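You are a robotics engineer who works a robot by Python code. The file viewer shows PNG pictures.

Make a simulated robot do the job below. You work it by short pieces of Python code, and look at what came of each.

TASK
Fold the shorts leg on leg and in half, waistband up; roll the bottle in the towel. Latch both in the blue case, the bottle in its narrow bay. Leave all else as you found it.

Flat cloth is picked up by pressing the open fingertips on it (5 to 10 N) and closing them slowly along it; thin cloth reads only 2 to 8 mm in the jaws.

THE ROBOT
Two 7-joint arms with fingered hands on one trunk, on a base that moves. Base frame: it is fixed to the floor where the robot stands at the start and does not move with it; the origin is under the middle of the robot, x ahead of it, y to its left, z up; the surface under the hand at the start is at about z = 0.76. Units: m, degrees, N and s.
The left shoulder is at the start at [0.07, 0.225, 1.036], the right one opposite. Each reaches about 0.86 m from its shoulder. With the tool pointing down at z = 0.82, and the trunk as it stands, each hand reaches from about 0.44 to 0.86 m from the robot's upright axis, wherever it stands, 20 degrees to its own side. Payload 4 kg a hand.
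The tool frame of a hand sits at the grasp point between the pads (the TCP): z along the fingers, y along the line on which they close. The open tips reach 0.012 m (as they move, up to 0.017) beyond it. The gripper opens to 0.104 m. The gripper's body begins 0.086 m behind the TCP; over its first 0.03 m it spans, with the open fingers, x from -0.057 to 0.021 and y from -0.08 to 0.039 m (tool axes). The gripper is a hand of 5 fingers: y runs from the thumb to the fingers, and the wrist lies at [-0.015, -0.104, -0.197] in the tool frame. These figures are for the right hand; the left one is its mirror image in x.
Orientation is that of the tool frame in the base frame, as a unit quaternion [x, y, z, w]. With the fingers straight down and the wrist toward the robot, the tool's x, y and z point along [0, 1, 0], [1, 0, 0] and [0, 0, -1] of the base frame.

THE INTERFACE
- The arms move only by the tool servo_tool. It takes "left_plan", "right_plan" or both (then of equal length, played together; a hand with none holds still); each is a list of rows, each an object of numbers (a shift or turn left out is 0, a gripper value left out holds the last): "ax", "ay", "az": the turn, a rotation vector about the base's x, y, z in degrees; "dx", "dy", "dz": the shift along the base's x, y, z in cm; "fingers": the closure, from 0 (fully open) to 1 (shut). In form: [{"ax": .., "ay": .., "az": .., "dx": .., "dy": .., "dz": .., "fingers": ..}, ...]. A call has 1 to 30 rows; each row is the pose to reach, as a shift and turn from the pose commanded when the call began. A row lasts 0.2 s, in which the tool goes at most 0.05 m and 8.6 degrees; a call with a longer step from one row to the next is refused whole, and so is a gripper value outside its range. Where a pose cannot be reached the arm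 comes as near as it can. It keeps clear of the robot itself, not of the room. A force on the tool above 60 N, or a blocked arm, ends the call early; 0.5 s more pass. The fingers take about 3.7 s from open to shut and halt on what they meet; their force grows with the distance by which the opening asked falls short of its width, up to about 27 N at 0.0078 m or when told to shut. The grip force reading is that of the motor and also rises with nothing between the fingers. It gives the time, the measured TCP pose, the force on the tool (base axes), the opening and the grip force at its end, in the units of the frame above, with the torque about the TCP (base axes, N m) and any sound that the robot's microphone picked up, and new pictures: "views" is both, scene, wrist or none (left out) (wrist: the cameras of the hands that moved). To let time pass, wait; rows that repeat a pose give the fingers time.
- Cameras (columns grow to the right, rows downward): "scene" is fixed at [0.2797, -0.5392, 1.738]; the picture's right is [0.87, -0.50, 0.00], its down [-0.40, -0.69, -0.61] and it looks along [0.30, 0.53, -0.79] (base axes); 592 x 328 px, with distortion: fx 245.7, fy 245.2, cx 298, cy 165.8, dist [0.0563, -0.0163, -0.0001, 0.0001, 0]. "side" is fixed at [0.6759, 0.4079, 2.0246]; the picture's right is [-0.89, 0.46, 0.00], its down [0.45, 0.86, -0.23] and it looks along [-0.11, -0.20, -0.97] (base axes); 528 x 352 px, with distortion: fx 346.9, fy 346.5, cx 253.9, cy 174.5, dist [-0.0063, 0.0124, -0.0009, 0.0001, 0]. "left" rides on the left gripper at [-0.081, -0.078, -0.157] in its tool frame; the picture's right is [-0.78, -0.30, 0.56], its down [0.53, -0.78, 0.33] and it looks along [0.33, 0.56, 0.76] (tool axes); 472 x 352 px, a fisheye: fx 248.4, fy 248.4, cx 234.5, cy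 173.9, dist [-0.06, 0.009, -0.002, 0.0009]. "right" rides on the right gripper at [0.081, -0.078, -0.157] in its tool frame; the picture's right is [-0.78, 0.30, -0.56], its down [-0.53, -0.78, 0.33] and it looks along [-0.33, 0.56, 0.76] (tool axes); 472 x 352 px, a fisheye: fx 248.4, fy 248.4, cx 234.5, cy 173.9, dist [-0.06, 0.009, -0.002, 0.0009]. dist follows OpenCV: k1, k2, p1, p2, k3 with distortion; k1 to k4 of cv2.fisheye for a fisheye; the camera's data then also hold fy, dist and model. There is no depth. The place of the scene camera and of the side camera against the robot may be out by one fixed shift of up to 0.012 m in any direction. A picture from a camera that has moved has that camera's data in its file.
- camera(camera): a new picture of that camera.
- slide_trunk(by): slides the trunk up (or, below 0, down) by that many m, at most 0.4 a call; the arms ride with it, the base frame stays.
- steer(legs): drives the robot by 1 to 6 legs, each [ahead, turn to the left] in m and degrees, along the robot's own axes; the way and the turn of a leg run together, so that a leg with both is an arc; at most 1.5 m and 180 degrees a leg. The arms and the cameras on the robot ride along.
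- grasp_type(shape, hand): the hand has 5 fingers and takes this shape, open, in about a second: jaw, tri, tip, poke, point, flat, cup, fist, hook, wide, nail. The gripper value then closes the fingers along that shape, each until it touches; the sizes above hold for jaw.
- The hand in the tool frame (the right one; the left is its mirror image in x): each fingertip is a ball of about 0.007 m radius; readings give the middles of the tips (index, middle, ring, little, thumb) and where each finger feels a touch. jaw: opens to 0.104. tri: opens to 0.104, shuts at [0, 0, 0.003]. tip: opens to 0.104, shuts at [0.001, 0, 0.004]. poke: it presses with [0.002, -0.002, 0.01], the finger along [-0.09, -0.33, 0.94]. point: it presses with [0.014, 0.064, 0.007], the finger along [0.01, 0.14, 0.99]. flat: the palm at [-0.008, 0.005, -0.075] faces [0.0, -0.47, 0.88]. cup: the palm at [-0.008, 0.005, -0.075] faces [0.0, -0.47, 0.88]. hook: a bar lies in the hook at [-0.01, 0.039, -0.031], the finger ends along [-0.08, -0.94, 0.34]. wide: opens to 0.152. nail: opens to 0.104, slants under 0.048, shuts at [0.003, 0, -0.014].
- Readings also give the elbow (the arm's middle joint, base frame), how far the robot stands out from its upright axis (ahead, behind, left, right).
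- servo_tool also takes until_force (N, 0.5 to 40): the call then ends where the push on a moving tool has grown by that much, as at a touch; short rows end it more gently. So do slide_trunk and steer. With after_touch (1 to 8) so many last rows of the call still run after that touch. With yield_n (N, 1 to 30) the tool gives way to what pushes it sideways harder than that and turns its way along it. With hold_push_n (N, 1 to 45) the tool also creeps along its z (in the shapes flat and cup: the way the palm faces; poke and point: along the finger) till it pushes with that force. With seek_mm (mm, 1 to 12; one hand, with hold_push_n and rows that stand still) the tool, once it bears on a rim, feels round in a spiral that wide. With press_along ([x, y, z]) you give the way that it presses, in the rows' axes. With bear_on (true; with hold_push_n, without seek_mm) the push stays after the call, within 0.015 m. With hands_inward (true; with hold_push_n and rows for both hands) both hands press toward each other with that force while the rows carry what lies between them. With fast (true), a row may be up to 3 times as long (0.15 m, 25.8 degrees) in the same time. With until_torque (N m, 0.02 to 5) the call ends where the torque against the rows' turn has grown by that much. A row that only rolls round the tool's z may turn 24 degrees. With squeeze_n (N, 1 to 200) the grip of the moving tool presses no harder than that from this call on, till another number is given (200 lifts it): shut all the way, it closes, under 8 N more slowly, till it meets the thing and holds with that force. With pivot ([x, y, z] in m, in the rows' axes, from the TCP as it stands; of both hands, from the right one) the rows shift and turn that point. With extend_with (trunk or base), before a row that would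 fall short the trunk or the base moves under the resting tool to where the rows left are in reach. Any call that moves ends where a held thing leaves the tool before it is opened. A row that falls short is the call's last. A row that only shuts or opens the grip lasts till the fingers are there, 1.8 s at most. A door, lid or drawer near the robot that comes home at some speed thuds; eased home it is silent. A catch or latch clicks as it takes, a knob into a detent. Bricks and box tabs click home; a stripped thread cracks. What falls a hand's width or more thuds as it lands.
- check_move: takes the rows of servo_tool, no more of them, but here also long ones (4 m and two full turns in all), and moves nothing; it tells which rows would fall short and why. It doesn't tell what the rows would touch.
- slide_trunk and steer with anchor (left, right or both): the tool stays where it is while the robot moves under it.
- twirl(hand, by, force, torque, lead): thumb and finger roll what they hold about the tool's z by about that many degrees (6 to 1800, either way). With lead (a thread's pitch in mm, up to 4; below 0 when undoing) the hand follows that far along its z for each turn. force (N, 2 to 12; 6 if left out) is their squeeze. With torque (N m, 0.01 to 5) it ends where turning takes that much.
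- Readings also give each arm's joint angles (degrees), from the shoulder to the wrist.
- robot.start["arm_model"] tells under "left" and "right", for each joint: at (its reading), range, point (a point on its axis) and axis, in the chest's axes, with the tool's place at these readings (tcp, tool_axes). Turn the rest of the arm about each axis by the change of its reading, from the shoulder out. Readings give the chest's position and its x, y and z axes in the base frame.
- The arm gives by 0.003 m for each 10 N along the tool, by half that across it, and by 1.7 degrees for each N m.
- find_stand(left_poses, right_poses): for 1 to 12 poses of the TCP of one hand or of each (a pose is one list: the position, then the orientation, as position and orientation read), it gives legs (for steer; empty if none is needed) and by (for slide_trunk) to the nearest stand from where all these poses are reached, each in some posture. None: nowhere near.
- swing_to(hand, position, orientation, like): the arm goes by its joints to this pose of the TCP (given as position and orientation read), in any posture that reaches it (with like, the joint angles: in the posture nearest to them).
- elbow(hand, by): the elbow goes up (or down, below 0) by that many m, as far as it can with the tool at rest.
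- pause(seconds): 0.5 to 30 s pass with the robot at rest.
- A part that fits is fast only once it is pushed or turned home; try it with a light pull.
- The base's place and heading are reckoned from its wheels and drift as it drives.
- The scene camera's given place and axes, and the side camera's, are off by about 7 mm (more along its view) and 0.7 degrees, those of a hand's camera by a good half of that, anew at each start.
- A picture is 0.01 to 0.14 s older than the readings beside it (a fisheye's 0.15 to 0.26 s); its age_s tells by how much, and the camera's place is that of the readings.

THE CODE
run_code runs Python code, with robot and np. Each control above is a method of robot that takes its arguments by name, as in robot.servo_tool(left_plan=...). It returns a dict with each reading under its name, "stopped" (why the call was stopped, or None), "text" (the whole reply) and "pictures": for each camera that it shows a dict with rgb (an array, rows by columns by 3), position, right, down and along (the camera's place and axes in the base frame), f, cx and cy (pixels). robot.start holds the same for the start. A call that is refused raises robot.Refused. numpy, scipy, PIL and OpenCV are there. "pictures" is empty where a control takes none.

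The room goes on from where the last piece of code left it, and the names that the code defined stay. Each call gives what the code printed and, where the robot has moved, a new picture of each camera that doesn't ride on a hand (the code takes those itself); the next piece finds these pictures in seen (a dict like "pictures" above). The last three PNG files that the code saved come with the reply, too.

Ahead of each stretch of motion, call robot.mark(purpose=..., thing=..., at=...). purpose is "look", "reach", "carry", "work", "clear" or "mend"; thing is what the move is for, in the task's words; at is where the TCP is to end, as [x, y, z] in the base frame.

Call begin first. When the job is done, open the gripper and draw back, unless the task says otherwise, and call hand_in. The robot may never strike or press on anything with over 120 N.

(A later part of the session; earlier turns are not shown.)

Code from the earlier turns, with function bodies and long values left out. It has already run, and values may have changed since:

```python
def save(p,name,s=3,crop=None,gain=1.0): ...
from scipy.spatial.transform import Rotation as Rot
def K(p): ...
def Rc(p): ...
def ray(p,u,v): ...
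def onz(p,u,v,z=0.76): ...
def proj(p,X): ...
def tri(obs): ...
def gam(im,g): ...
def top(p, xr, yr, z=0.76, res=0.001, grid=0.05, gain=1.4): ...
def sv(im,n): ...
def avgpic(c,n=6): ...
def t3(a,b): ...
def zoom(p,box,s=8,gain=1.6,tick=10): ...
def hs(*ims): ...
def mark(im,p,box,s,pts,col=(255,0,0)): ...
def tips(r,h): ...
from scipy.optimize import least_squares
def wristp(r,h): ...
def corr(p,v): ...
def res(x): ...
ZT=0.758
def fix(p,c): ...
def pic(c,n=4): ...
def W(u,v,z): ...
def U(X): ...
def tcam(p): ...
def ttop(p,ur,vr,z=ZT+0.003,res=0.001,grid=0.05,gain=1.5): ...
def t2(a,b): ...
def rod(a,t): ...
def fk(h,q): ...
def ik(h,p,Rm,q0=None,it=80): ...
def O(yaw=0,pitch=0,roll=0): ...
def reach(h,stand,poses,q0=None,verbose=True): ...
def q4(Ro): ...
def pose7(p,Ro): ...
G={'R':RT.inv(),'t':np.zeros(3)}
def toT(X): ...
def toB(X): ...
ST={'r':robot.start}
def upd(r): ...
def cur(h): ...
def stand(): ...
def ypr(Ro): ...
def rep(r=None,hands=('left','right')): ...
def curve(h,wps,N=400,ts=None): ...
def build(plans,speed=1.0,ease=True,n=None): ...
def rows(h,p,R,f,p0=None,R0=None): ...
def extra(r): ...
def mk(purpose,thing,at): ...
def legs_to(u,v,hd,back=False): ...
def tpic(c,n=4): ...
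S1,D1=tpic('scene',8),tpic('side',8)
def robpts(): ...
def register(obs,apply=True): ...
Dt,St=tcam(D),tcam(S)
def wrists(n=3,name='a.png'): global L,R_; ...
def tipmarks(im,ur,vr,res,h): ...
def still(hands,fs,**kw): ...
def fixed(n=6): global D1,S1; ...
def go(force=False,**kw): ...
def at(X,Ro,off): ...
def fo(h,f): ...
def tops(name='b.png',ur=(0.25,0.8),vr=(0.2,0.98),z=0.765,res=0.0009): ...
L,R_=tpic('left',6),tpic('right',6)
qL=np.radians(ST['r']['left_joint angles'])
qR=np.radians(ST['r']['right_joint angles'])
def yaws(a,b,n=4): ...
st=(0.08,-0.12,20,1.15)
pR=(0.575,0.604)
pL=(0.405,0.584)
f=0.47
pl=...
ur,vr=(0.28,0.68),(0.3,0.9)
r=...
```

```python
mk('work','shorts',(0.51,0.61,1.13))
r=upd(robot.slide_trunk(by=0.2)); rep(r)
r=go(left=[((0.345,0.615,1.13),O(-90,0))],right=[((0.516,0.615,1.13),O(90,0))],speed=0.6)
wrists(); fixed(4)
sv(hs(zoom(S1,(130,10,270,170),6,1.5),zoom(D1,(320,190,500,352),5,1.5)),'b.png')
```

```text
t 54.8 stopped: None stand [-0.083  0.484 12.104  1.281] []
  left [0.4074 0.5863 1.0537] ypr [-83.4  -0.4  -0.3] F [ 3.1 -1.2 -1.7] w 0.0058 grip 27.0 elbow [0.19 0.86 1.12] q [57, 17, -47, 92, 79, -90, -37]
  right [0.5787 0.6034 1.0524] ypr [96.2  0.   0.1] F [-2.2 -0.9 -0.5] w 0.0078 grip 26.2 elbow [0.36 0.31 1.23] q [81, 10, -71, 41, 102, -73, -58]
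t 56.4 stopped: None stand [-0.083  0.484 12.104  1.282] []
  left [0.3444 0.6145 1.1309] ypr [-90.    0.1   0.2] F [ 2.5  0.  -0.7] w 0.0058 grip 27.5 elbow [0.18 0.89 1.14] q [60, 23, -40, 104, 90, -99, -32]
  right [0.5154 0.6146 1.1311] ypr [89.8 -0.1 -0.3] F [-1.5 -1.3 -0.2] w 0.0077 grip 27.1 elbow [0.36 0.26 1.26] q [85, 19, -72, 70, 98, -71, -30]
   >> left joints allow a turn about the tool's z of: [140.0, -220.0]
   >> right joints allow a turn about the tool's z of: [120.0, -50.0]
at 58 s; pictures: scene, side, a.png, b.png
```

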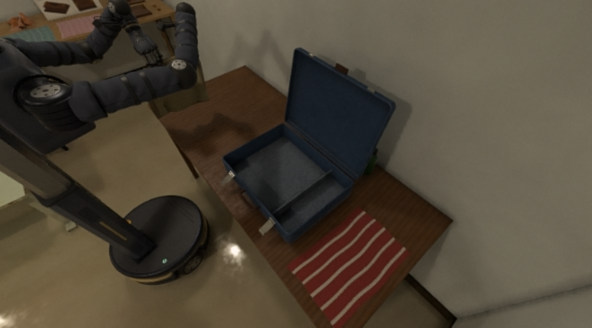

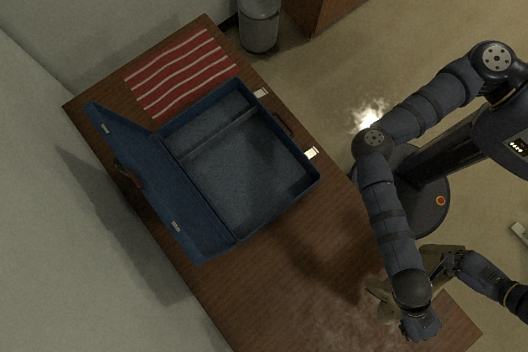

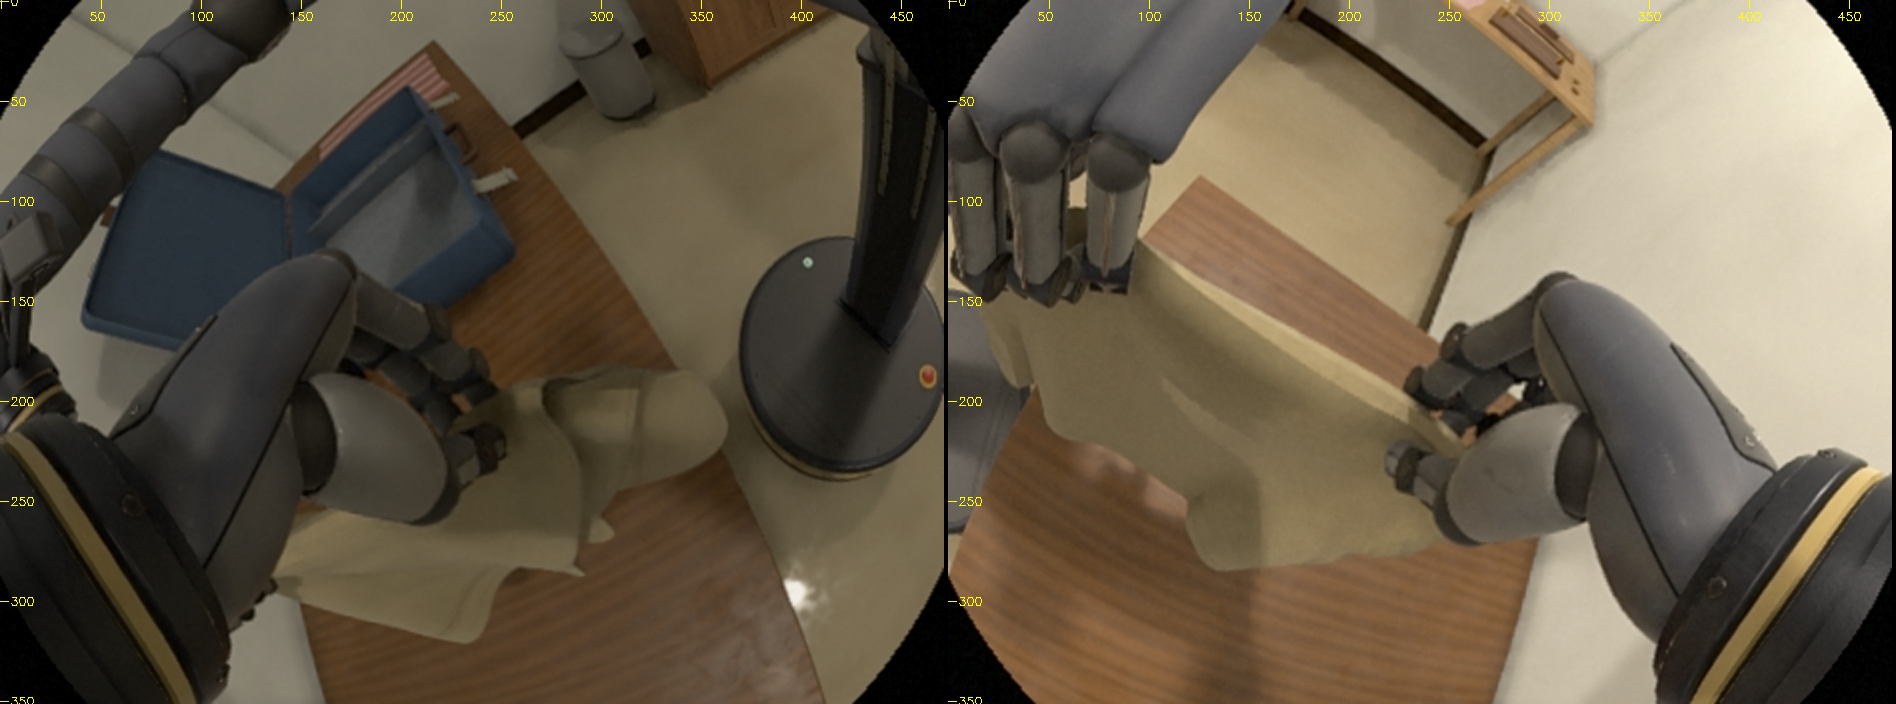

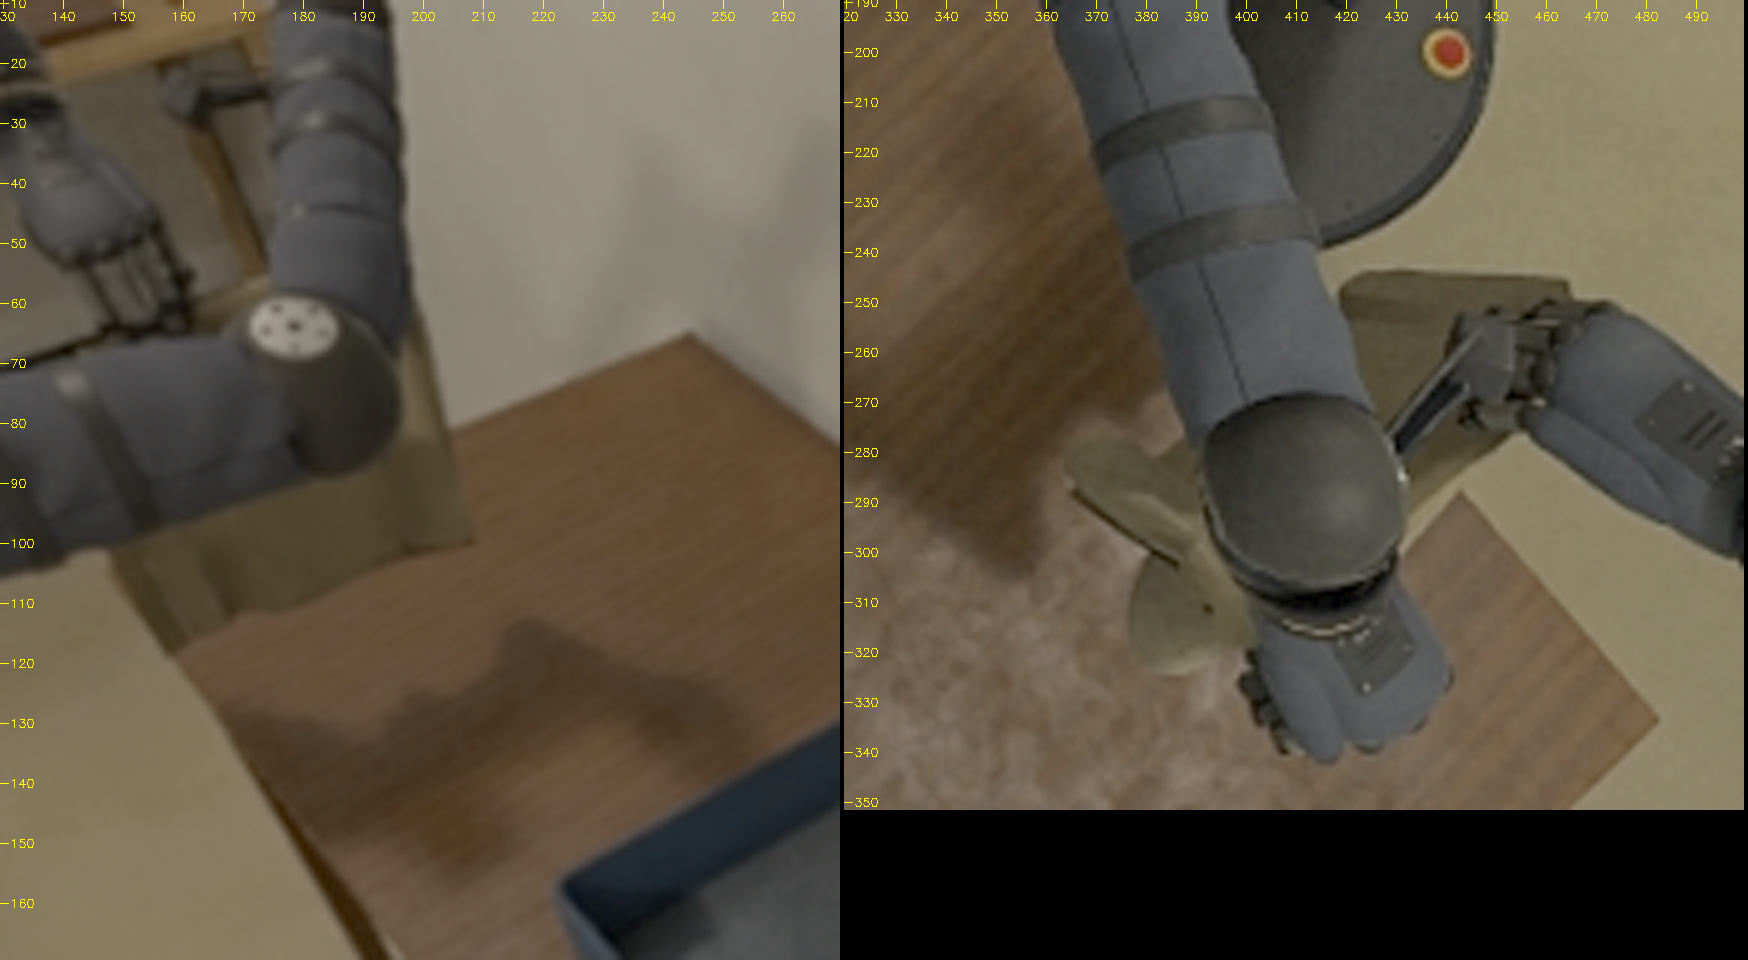

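```python
def onv(p,u,v,val,ax=1):
    d=ray(p,u,v); o=np.array(p['position']); return o+d*(val-o[ax])/d[ax]
for uv in [(208.5,100),(159,119),(168,112),(185,106)]: print([onv(S1,*uv,x).round(3).tolist() for x in (0.58,0.615)])
print(tri([(S1,208.5,100),(D1,365,287)]))
qL=np.radians(ST['r']['left_joint angles']); qR=np.radians(ST['r']['right_joint angles'])
for st in [(0.08,-0.12,25,1.18),(0.08,-0.10,30,1.18),(0.09,-0.06,22,1.18)]:
    print(st)
    seq=[(0.25,1.03,0),(0.10,0.96,8),(-0.065,0.80,20)]
    reach('right',st,[((0.655,v,z),O(90,p)) for v,z,p in seq],qR)
    reach('left',st,[((0.485,v,z),O(-90,-p)) for v,z,p in seq],qL)
for st in [(0.11,-0.12,0,0.98),(0.11,-0.12,10,0.98),(0.11,-0.08,0,0.98)]:
    print(st)
    for yaw,tilt in [(90,20),(70,20),(70,30),(60,30)]:
        z=np.array([np.cos(np.radians(yaw)),np.sin(np.radians(yaw)),0]); y=np.array([z[1],-z[0],0]); z=z*np.cos(np.radians(tilt))+np.array([0,0,-np.sin(np.radians(tilt))])
        Ro=Rot.from_matrix(np.c_[np.cross(y,z),y,z]); print(yaw,tilt,end=' ')
        reach('right',st,[((0.905,-0.247,0.84),Ro)])
```

```text
[[0.527, 0.58, 0.888], [0.537, 0.615, 0.863]]
[[0.265, 0.58, 0.902], [0.267, 0.615, 0.877]]
[[0.317, 0.58, 0.918], [0.321, 0.615, 0.893]]
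[[0.402, 0.58, 0.911], [0.409, 0.615, 0.886]]
(array([0.5204, 0.5613, 0.9025]), [0.001, 0.001])
(0.08, -0.12, 25, 1.18)
right [0.655 0.25  1.03 ] err 0.000 [ 89.  -3. -74.  38.  93. -66. -28.] elbow [ 0.52 -0.12  1.18] wrist [0.67 0.15 1.23]
right [0.655 0.1   0.96 ] err 0.000 [ 75.  32. -73.  83.  91. -54. -21.] elbow [ 0.56 -0.32  1.11] wrist [ 0.67 -0.03  1.14]
right [ 0.655 -0.065  0.8  ] err 0.000 [ 42.  54. -62.  87. 117. -38. -68.] elbow [ 0.48 -0.46  1.03] wrist [ 0.67 -0.23  0.95]
left [0.485 0.25  1.03 ] err 0.000 [  69.   33.  -45.   81.  103. -107.  -66.] elbow [0.22 0.38 1.09] wrist [0.5  0.35 1.23]
left [0.485 0.1   0.96 ] err 0.000 [ 66.  24. -60.  97.  92. -92. -47.] elbow [0.26 0.34 1.06] wrist [0.5  0.18 1.17]
left [ 0.485 -0.065  0.8  ] err 0.000 [ 59.  -0. -82.  84.  67. -80. -34.] elbow [0.31 0.21 1.01] wrist [ 0.5  -0.03  1.02]
(0.08, -0.1, 30, 1.18)
right [0.655 0.25  1.03 ] err 0.000 [ 88.  12. -75.  56.  91. -66. -19.] elbow [ 0.56 -0.14  1.17] wrist [0.67 0.15 1.23]
right [0.655 0.1   0.96 ] err 0.000 [ 73.  44. -72.  91.  91. -53. -19.] elbow [ 0.57 -0.32  1.11] wrist [ 0.67 -0.03  1.14]
right [ 0.655 -0.065  0.8  ] err 0.000 [ 36.  64. -59.  91. 126. -35. -74.] elbow [ 0.49 -0.46  1.06] wrist [ 0.67 -0.23  0.95]
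left [0.485 0.25  1.03 ] err 0.000 [  71.   25.  -48.   77.  101. -106.  -66.] elbow [0.22 0.38 1.1 ] wrist [0.5  0.35 1.23]
left [0.485 0.1   0.96 ] err 0.000 [ 68.  15. -63.  92.  91. -91. -48.] elbow [0.26 0.34 1.07] wrist [0.5  0.18 1.17]
left [ 0.485 -0.065  0.8  ] err 0.000 [ 60.  -9. -85.  78.  69. -78. -36.] elbow [0.31 0.21 1.02] wrist [ 0.5  -0.03  1.02]
(0.09, -0.06, 22, 1.18)
right [0.655 0.25  1.03 ] err 0.000 [ 88.   7. -75.  57.  92. -66. -20.] elbow [ 0.55 -0.14  1.17] wrist [0.67 0.15 1.23]
right [0.655 0.1   0.96 ] err 0.000 [ 73.  38. -72.  90.  93. -55. -23.] elbow [ 0.55 -0.32  1.11] wrist [ 0.67 -0.03  1.14]
right [ 0.655 -0.065  0.8  ] err 0.000 [ 40.  57. -60.  88. 122. -41. -74.] elbow [ 0.46 -0.44  1.04] wrist [ 0.67 -0.23  0.95]
left [0.485 0.25  1.03 ] err 0.000 [  65.   35.  -43.   94.  103. -103.  -55.] elbow [0.24 0.44 1.07] wrist [0.5  0.35 1.23]
left [0.485 0.1   0.96 ] err 0.000 [ 65.  22. -60. 103.  88. -90. -37.] elbow [0.3  0.38 1.06] wrist [0.5  0.18 1.17]
left [ 0.485 -0.065  0.8  ] err 0.000 [ 58.  -5. -84.  84.  65. -79. -27.] elbow [0.35 0.24 1.01] wrist [ 0.5  -0.03  1.02]
(0.11, -0.12, 0, 0.98)
90 20 right [ 0.905 -0.247  0.84 ] err 0.000 [ 71.  14. -26.  25.  97. -56.   3.] elbow [ 0.49 -0.42  0.89] wrist [ 0.8  -0.44  0.89]
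70 20 right [ 0.905 -0.247  0.84 ] err 0.000 [ 57.  23. -35.  62.  68. -34.  52.] elbow [ 0.45 -0.46  0.83] wrist [ 0.74 -0.39  0.89]
70 30 right [ 0.905 -0.247  0.84 ] err 0.000 [ 61.  23. -38.  62.  60. -42.  57.] elbow [ 0.46 -0.46  0.85] wrist [ 0.75 -0.38  0.93]
60 30 right [ 0.905 -0.247  0.84 ] err 0.000 [ 59.  24. -40.  70.  39. -43.  81.] elbow [ 0.45 -0.47  0.84] wrist [ 0.73 -0.35  0.93]
(0.11, -0.12, 10, 0.98)
90 20 right [ 0.905 -0.247  0.84 ] err 0.000 [ 58.  32. -25.  49.  99. -53.  16.] elbow [ 0.49 -0.45  0.85] wrist [ 0.8  -0.44  0.89]
70 20 right [ 0.905 -0.247  0.84 ] err 0.000 [ 49.  40. -32.  74.  67. -32.  63.] elbow [ 0.46 -0.49  0.82] wrist [ 0.74 -0.39  0.89]
70 30 right [ 0.905 -0.247  0.84 ] err 0.000 [ 54.  40. -35.  75.  59. -42.  66.] elbow [ 0.47 -0.49  0.84] wrist [ 0.75 -0.38  0.93]
60 30 right [ 0.905 -0.247  0.84 ] err 0.000 [ 52.  40. -36.  82.  39. -45.  88.] elbow [ 0.47 -0.49  0.83] wrist [ 0.73 -0.35  0.93]
(0.11, -0.08, 0, 0.98)
90 20 right [ 0.905 -0.247  0.84 ] err 0.002 [ 74.  15. -21.  18.  96. -61.  -2.] elbow [ 0.49 -0.38  0.91] wrist [ 0.8  -0.44  0.89]
70 20 right [ 0.905 -0.247  0.84 ] err 0.000 [ 57.  26. -33.  60.  75. -36.  44.] elbow [ 0.44 -0.44  0.83] wrist [ 0.74 -0.39  0.89]
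70 30 right [ 0.905 -0.247  0.84 ] err 0.000 [ 61.  26. -36.  60.  66. -43.  50.] elbow [ 0.45 -0.44  0.85] wrist [ 0.75 -0.38  0.93]
60 30 right [ 0.905 -0.247  0.84 ] err 0.000 [ 59.  27. -39.  69.  46. -42.  75.] elbow [ 0.44 -0.45  0.84] wrist [ 0.73 -0.35  0.93]
at 58 s; pictures: none, as the robot has not moved
```

```python
mk('carry','shorts',(0.49,0.24,1.13))
lg=legs_to(0.085,-0.09,32,back=True); print(lg)
r=upd(robot.steer(legs=lg)); rep(r); extra(r)
wrists(); fixed(4)
b=(150,20,330,220); b2=(180,100,400,300)
sv(hs(mark(zoom(S1,b,5),S1,b,5,robpts()),mark(zoom(D1,b2,5),D1,b2,5,robpts())),'b.png')
```

```text
[[0.0, 94.23762495319443], [-0.5977276927115597, 0.0], [0.0, -74.34130970604701]]
t 68.8 stopped: None stand [ 0.073 -0.085 30.704  1.282] []
  left [0.4419 0.1695 1.1313] ypr [-72.2   0.1  -0. ] F [ 1.7  0.2 -0.8] w 0.0037 grip 27.1 elbow [0.2  0.38 1.14] q [60, 23, -40, 104, 90, -99, -32]
  right [0.6043 0.2219 1.1313] ypr [107.9  -0.4  -0. ] F [-0.7 -2.1 -0.4] w 0.0051 grip 27.1 elbow [ 0.57 -0.16  1.26] q [85, 19, -72, 69, 98, -71, -30]
at 70 s; pictures: scene, side, a.png
```

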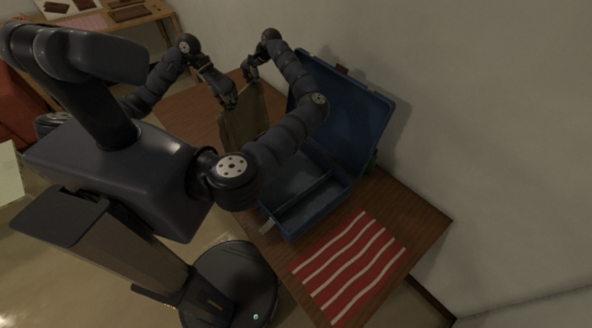

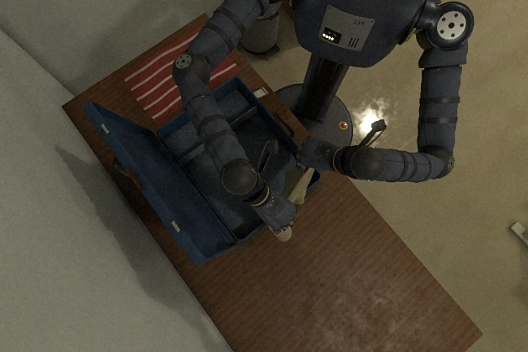

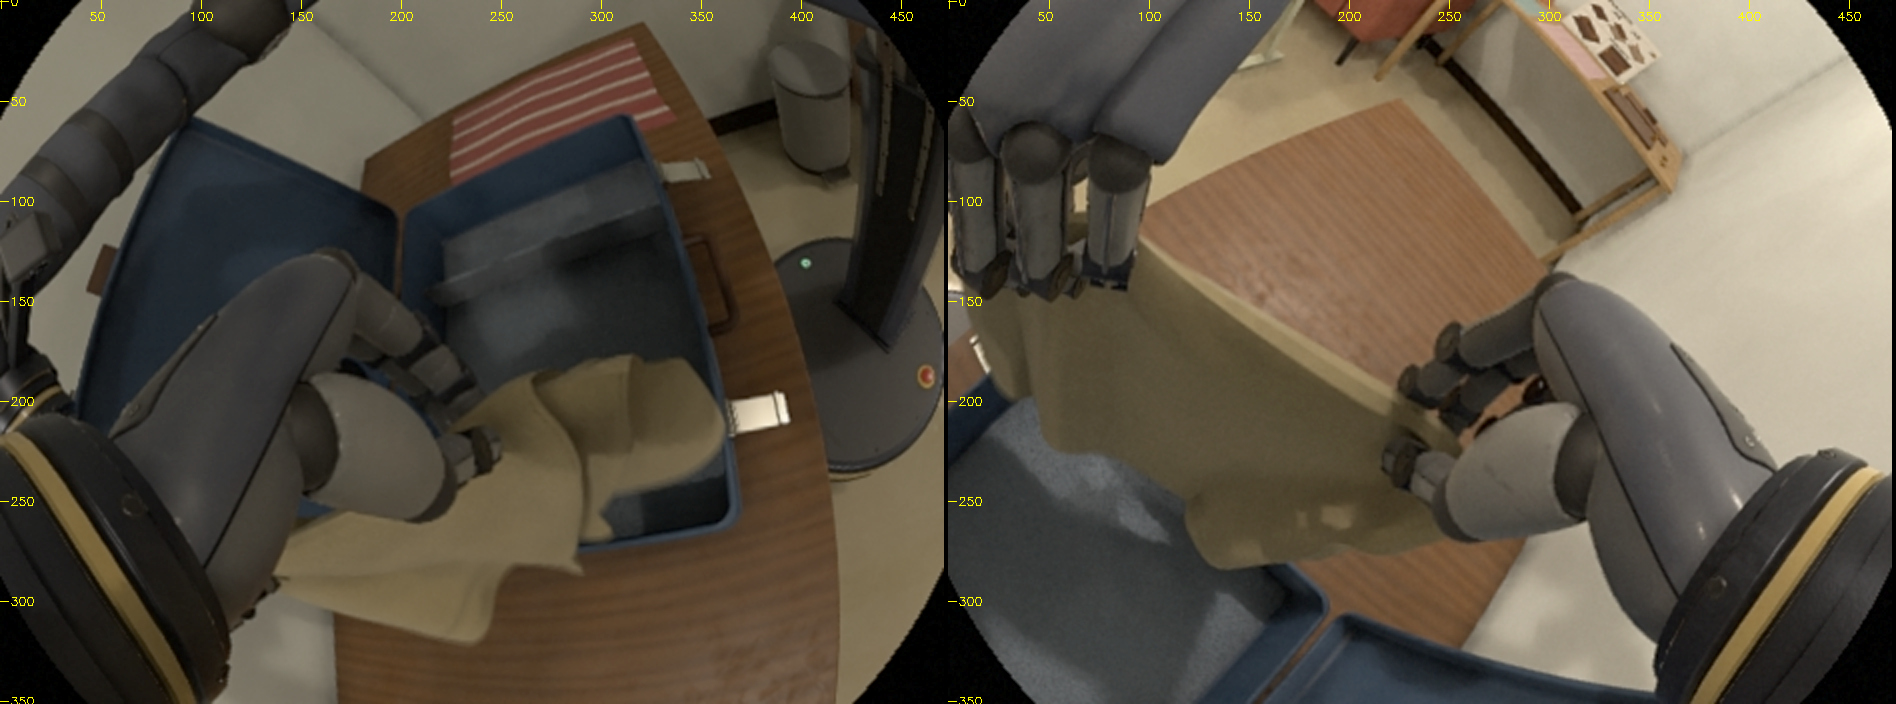

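```python
register([(L,(321,11.5),(0.2785,-0.644,ZT)),(L,(183,80),(0.976,-0.644,ZT)),(R_,(226,49.5),(0.976,0.956,ZT)),(L,(216,146),(0.7393,-0.1555,0.819)),(L,(394,203.5),(0.3168,0.1157,0.807))],apply=False)
ur,vr=(0.25,0.85),(-0.35,0.3)
sv(hs(top(L,ur,vr,0.86,0.001),top(R_,ur,vr,0.86,0.001),top(Dt,ur,vr,0.86,0.001)),'a.png')
b=(150,20,330,220); b2=(200,100,400,300)
sv(hs(mark(zoom(S1,b,5),S1,b,5,robpts()),mark(zoom(D1,b2,5),D1,b2,5,robpts())),'b.png')
```

```text
turn -18.53 shift at mean [ 0.1614 -0.0082] res [[-0.026, 0.112], [-0.0807, -0.1094], [-0.19, 0.0099], [0.0853, -0.0603], [0.2114, 0.0478]]
at 70 s; pictures: a.png, b.png
```

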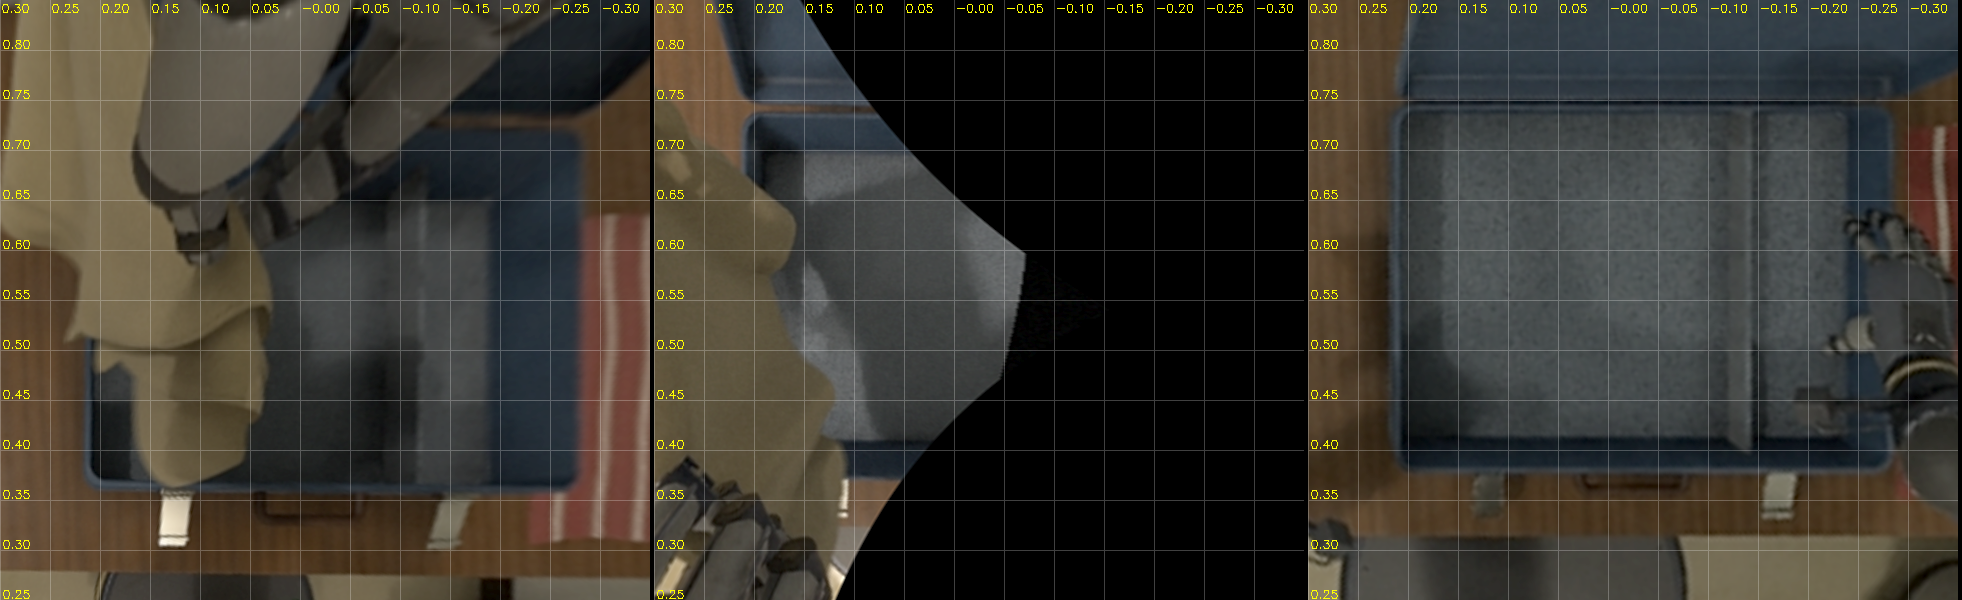

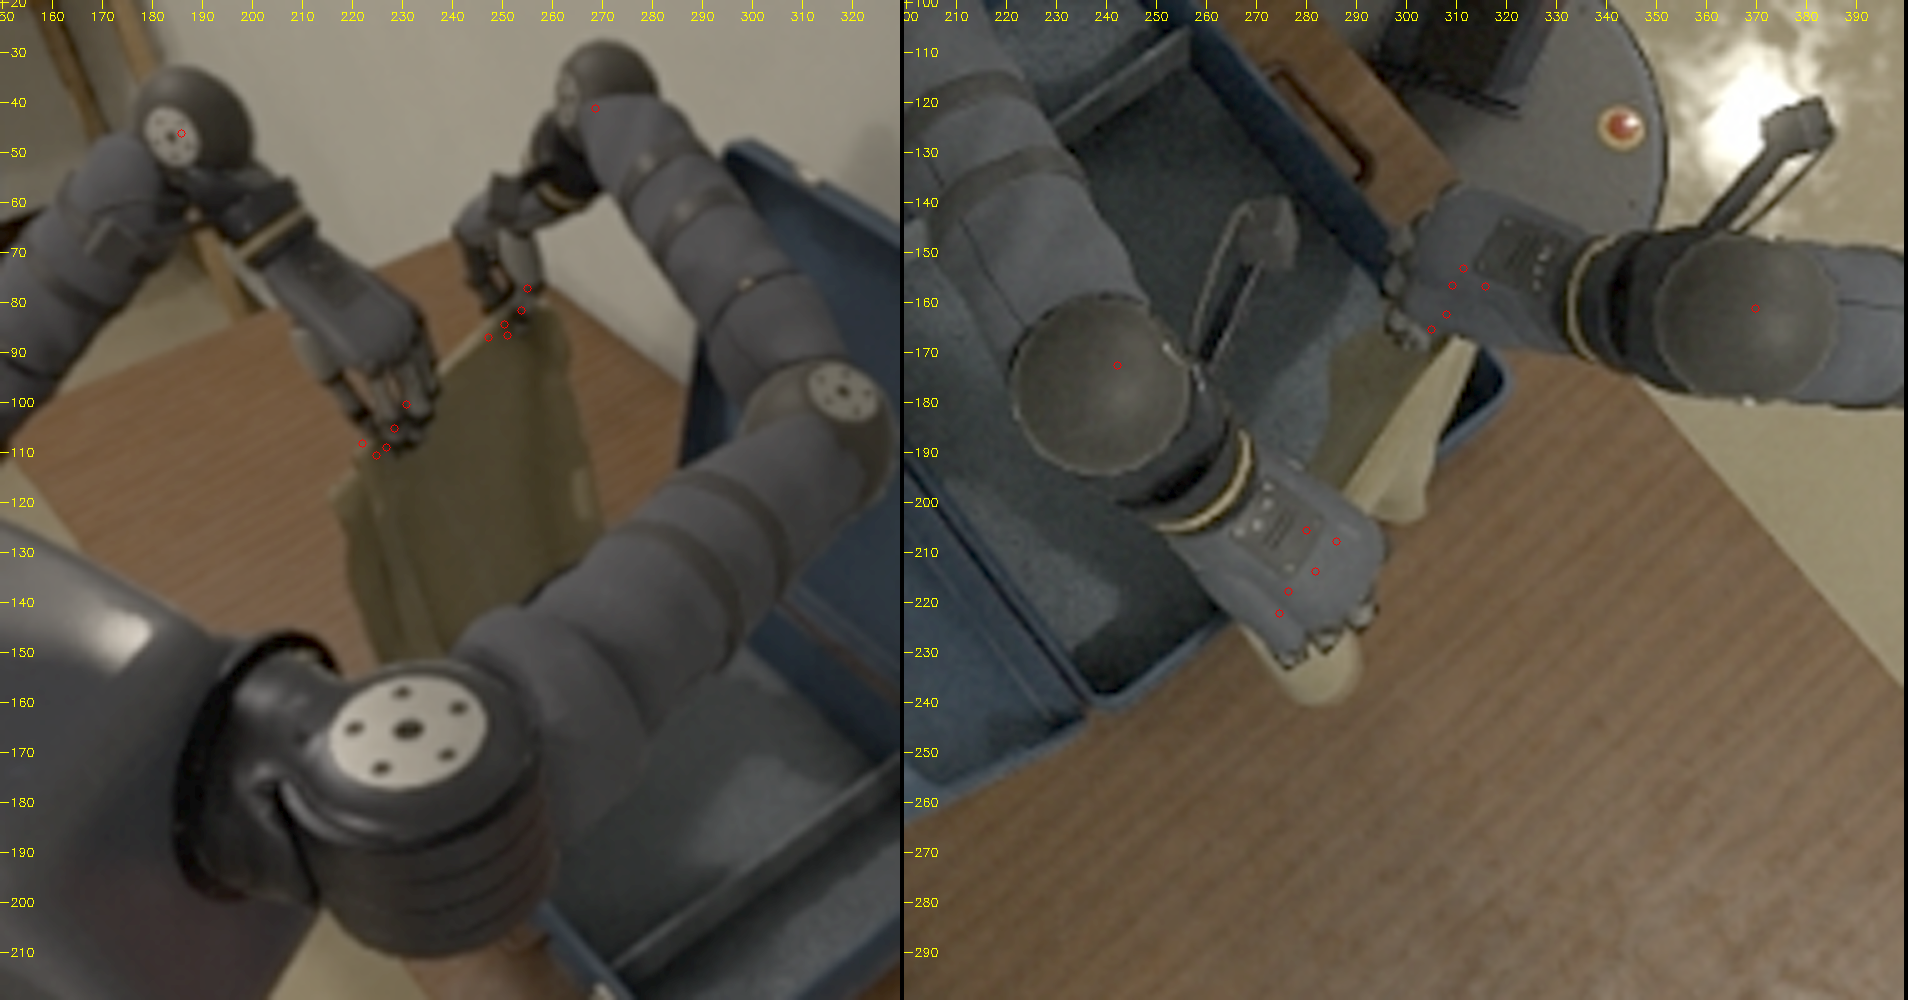

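```python
def reg2(handobs=(),fixobs=(),apply=True):
    c=np.r_[stand()[:2],0]
    def res(x):
        Rz=Rot.from_euler('z',x[2]); t=np.r_[x[:2],0]; r=[]
        for p,uv,X in handobs: r+=list((proj(p,Rz.inv().apply(np.array(X)-c-t)+c)-uv)/2.0)
        for p,uv,X in fixobs: r+=list((proj(p,Rz.apply(np.array(X)-c)+c+t)-uv)/0.8)
        return np.r_[r,x[2]/np.radians(1.0)]
    s_=least_squares(res,np.zeros(3),loss='soft_l1'); x=s_.x
    print('shift',x[:2].round(4),'turn %.2f'%np.degrees(x[2]),'res',s_.fun.round(1))
    if apply:
        Rz=Rot.from_euler('z',x[2]); G['R']=Rz*G['R']; G['t']=Rz.apply(G['t']-c)+c+np.r_[x[:2],0]
wl,wr=robpts()[:2]
reg2([(L,(321,11.5),(0.2785,-0.644,ZT)),(L,(183,80),(0.976,-0.644,ZT)),(R_,(226,49.5),(0.2785,0.956,ZT)),(L,(216,146),(0.7393,-0.1555,0.819))],
     [(S1,(188.3,45.3),wl),(D1,(368.3,163),wl),(S1,(271,38),wr),(D1,(239,176.5),wr)])
rep()
L,R_=tpic('left',6),tpic('right',6)
sv(hs(top(L,ur,vr,0.86,0.001),top(R_,ur,vr,0.86,0.001),top(Dt,ur,vr,0.86,0.001)),'a.png')
sv(zoom(L,(300,50,420,230),6,1.5),'b.png')
```

```text
shift [ 0.0143 -0.0076] turn 1.07 res [-0.1 -0.7 -0.9 -0.6 -0.4 -0.3 -3.4 -0.5 -0.2  0.3 -1.8  0.  -0.6  2.5
  0.2  0.4  1.1]
t 68.8 stopped: None stand [ 0.087 -0.092 31.771  1.282] []
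  left [0.4514 0.1687 1.1313] ypr [-71.1   0.1  -0. ] F [ 1.7  0.2 -0.8] w 0.0037 grip 27.1 elbow [0.21 0.37 1.14] q [60, 23, -40, 104, 90, -99, -32]
  right [0.6128 0.2242 1.1313] ypr [109.   -0.4  -0. ] F [-0.7 -2.1 -0.4] w 0.0051 grip 27.1 elbow [ 0.59 -0.16  1.26] q [85, 19, -72, 69, 98, -71, -30]
at 72 s; pictures: a.png, b.png
```

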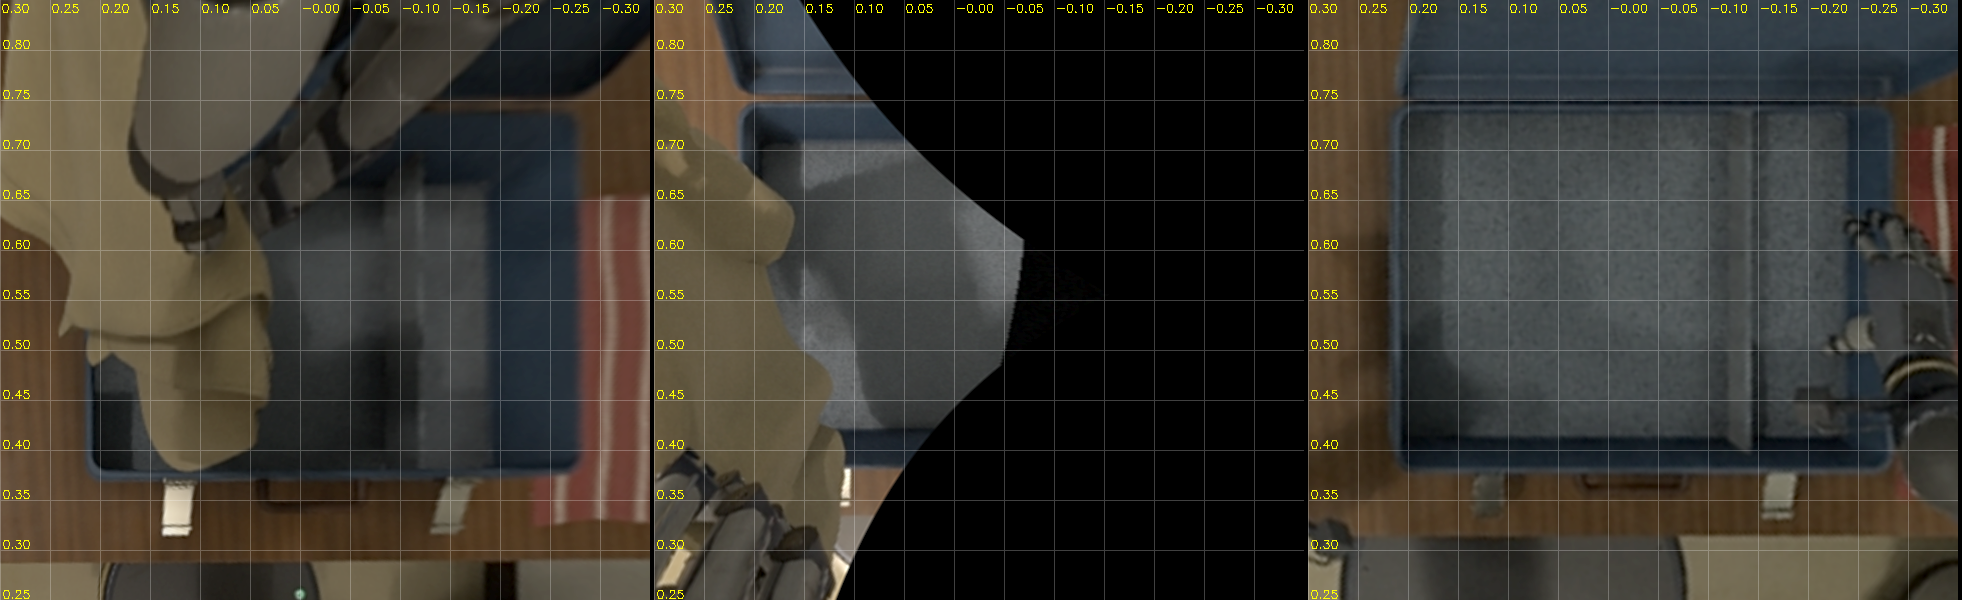

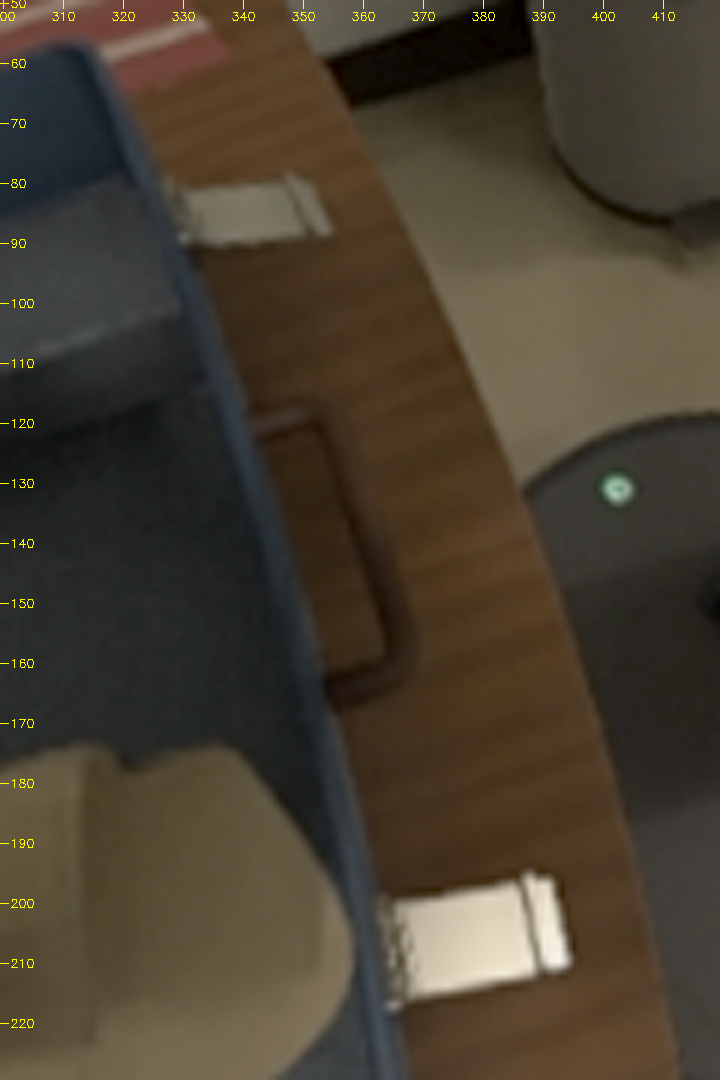

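```python
uR,uL=0.661,0.490
def both(seq): return dict(right=[((uR,v,z),O(90,p)) for v,z,p in seq],left=[((uL,v,z),O(-90,-p)) for v,z,p in seq])
mk('carry','shorts',(uR,-0.065,0.805))
pl=both([(0.275,1.115,0),(0.265,1.05,0),(0.21,1.01,3),(0.11,0.95,9),(0.04,0.895,14)])
pl2=both([(0.275,1.115,0),(0.265,1.05,0),(0.21,1.01,3),(0.11,0.95,9),(0.04,0.895,14),(-0.02,0.845,18),(-0.065,0.805,20)])
go(**pl2,check=True)
r=go(**pl,speed=0.6)
wrists(); fixed(3)
sv(hs(zoom(S1,(200,70,340,220),6,1.6),zoom(D1,(190,110,350,260),6,1.6)),'b.png')
```

```text
18 rows: every row is in reach
left fingertips at the last pose, as now bent (base frame): [[0.482, 0.006, 0.797], [0.492, 0.009, 0.798], [0.509, 0.016, 0.802], [0.524, 0.013, 0.814], [0.481, 0.021, 0.806]]
right fingertips at the last pose, as now bent (base frame): [[0.646, 0.059, 0.806], [0.66, 0.058, 0.806], [0.676, 0.056, 0.807], [0.69, 0.055, 0.82], [0.648, 0.042, 0.803]]
t 76.5 stopped: None stand [ 0.087 -0.092 31.771  1.282] []
  left [0.4908 0.0397 0.8953] ypr [-90.  -14.1   0.2] F [3.4 0.9 0.4] w 0.0035 grip 27.3 elbow [0.26 0.28 1.09] q [54, 5, -74, 84, 70, -81, -50]
  right [0.6606 0.0391 0.8949] ypr [90.1 13.9 -0.2] F [-2.3 -1.6 -0.6] w 0.0046 grip 26.9 elbow [ 0.54 -0.38  1.14] q [49, 52, -70, 89, 100, -32, -46]
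   >> left joints allow a turn about the tool's z of: [70.0, -130.0]
   >> right joints allow a turn about the tool's z of: [10.0, -150.0]
at 77 s; pictures: scene, side, a.png, b.png
```

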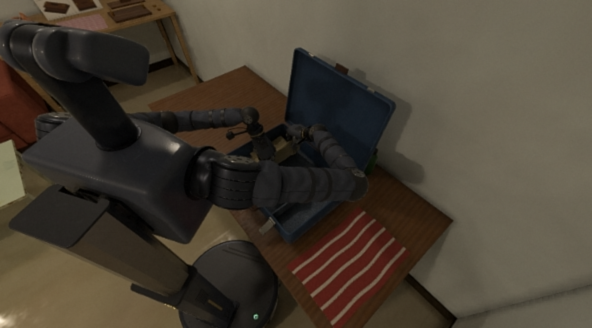

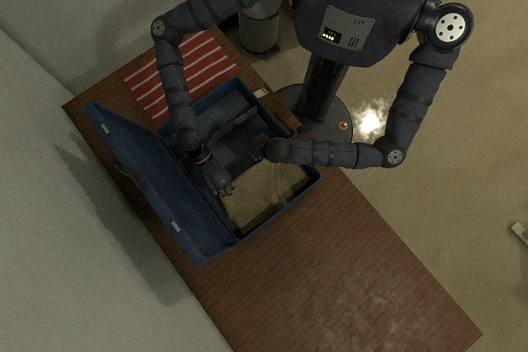

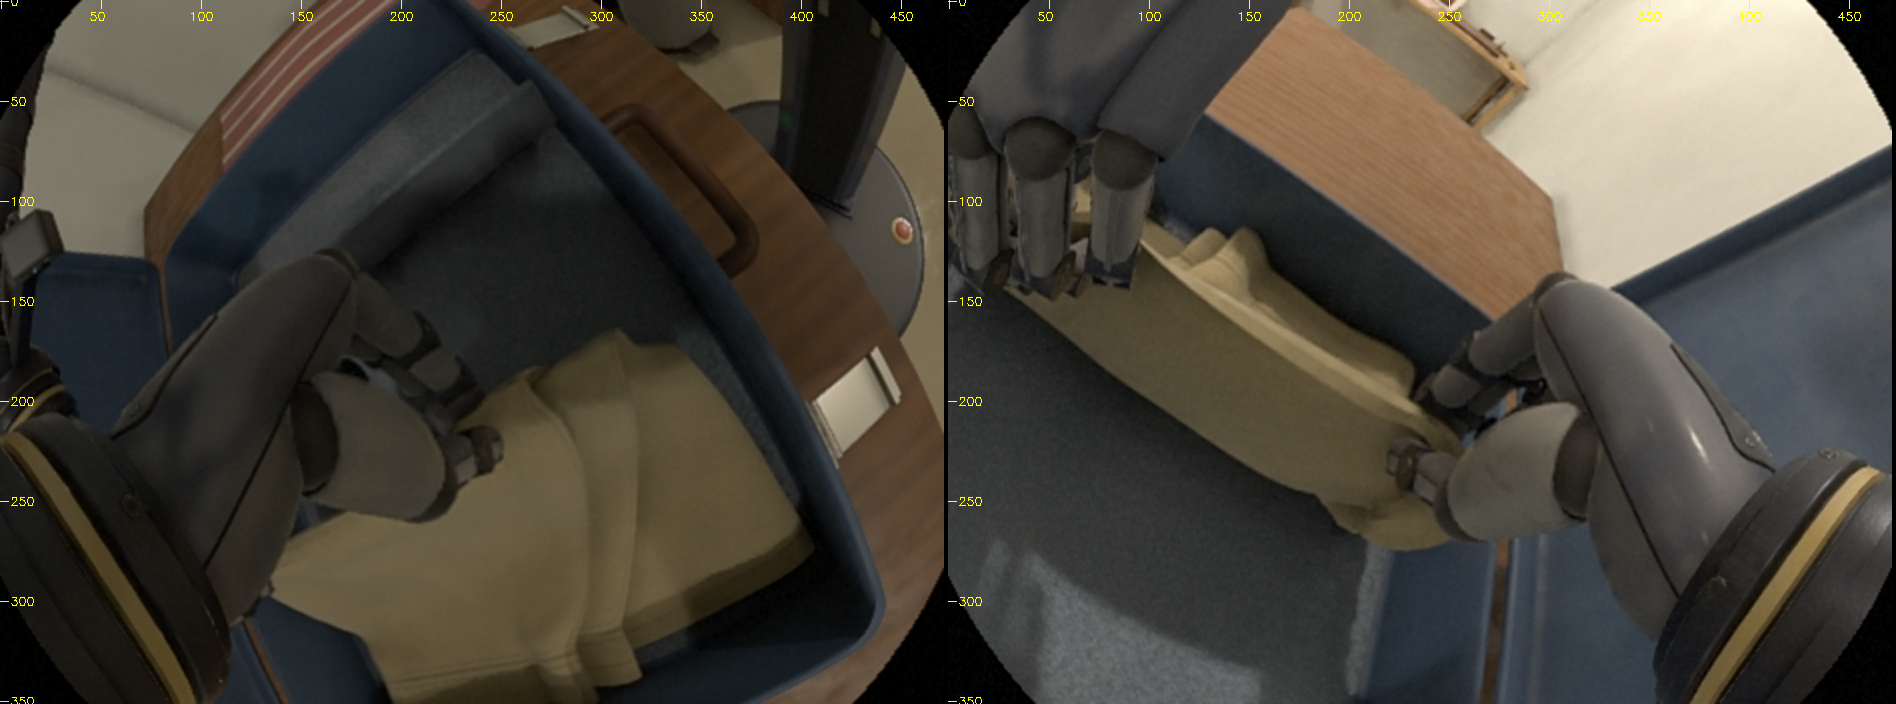

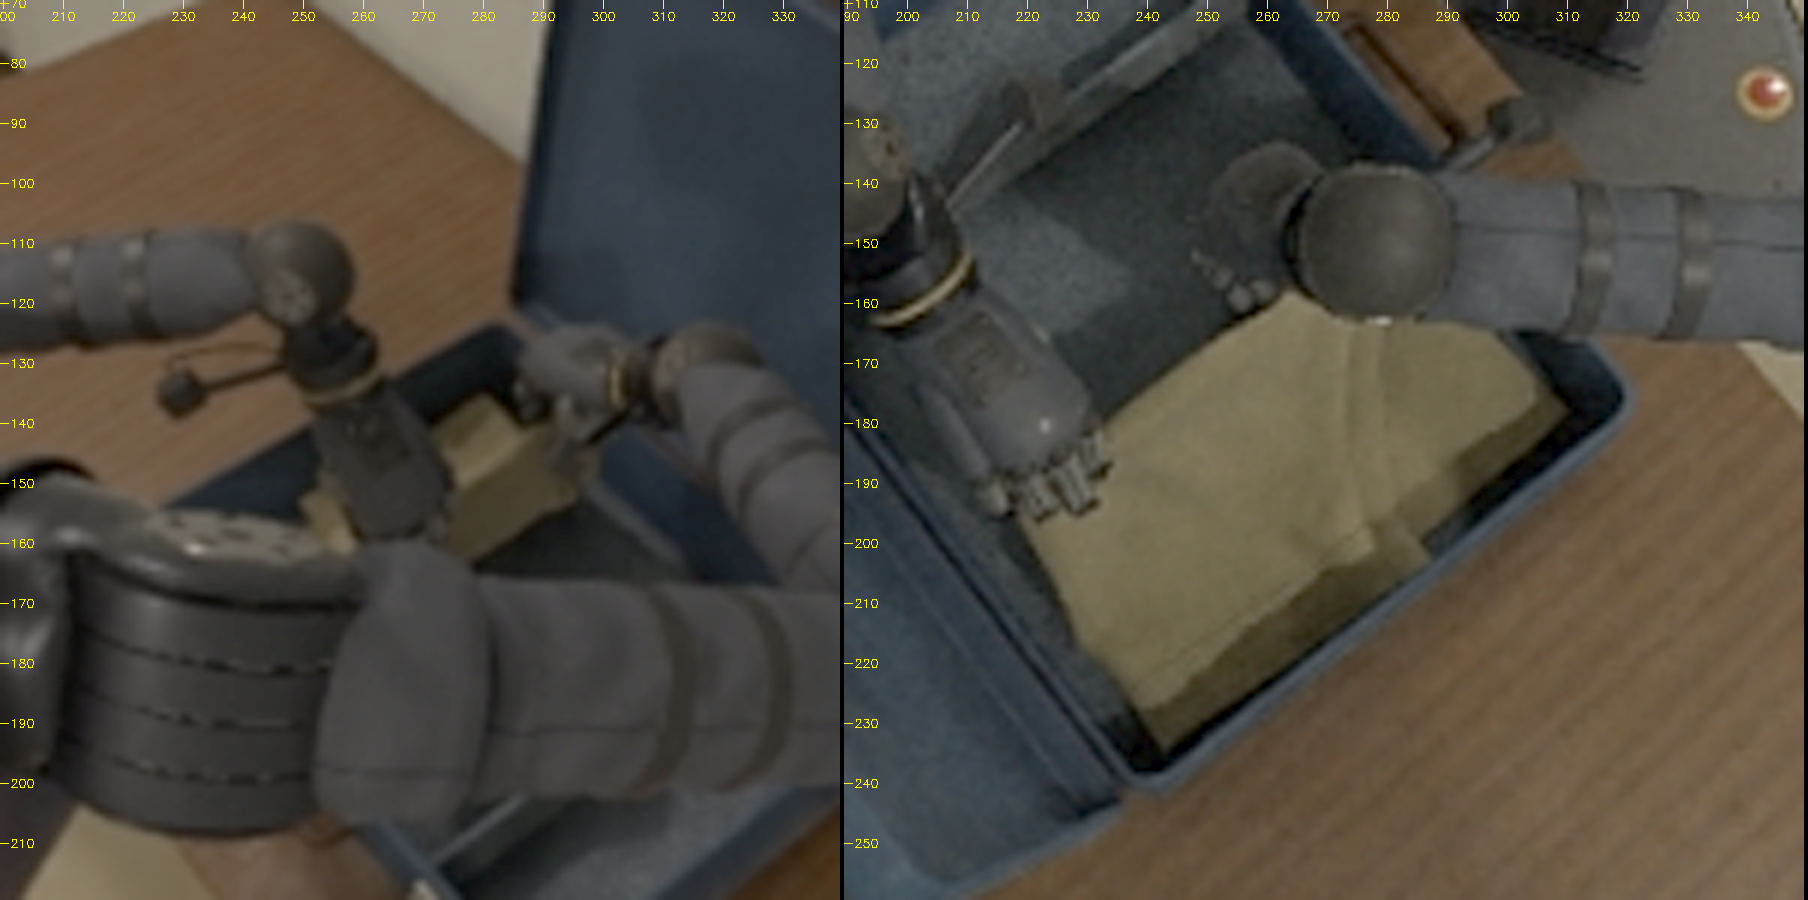

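```python
r=go(**both([(-0.015,0.848,18),(-0.06,0.802,22)]),speed=0.55)
wrists(); fixed(3)
sv(top(D1,(0.33,0.8),(-0.3,0.25),0.775,0.0006),'b.png')
```

```text
t 79.1 stopped: None stand [ 0.087 -0.092 31.771  1.282] []
  left [ 0.4895 -0.0587  0.8022] ypr [-89.8 -22.    0.1] F [4.1 1.3 1.8] w 0.0035 grip 27.0 elbow [0.29 0.18 1.08] q [50, -13, -89, 64, 61, -71, -44]
  right [ 0.66   -0.0589  0.8025] ypr [89.9 22.4 -0.2] F [-3.1 -1.2  1.6] w 0.0046 grip 26.8 elbow [ 0.48 -0.42  1.09] q [21, 53, -48, 76, 130, -38, -93]
   >> left joints allow a turn about the tool's z of: [0.0, -80.0]
   >> right joints allow a turn about the tool's z of: [70.0, -130.0]
at 79 s; pictures: scene, side, a.png, b.png
```

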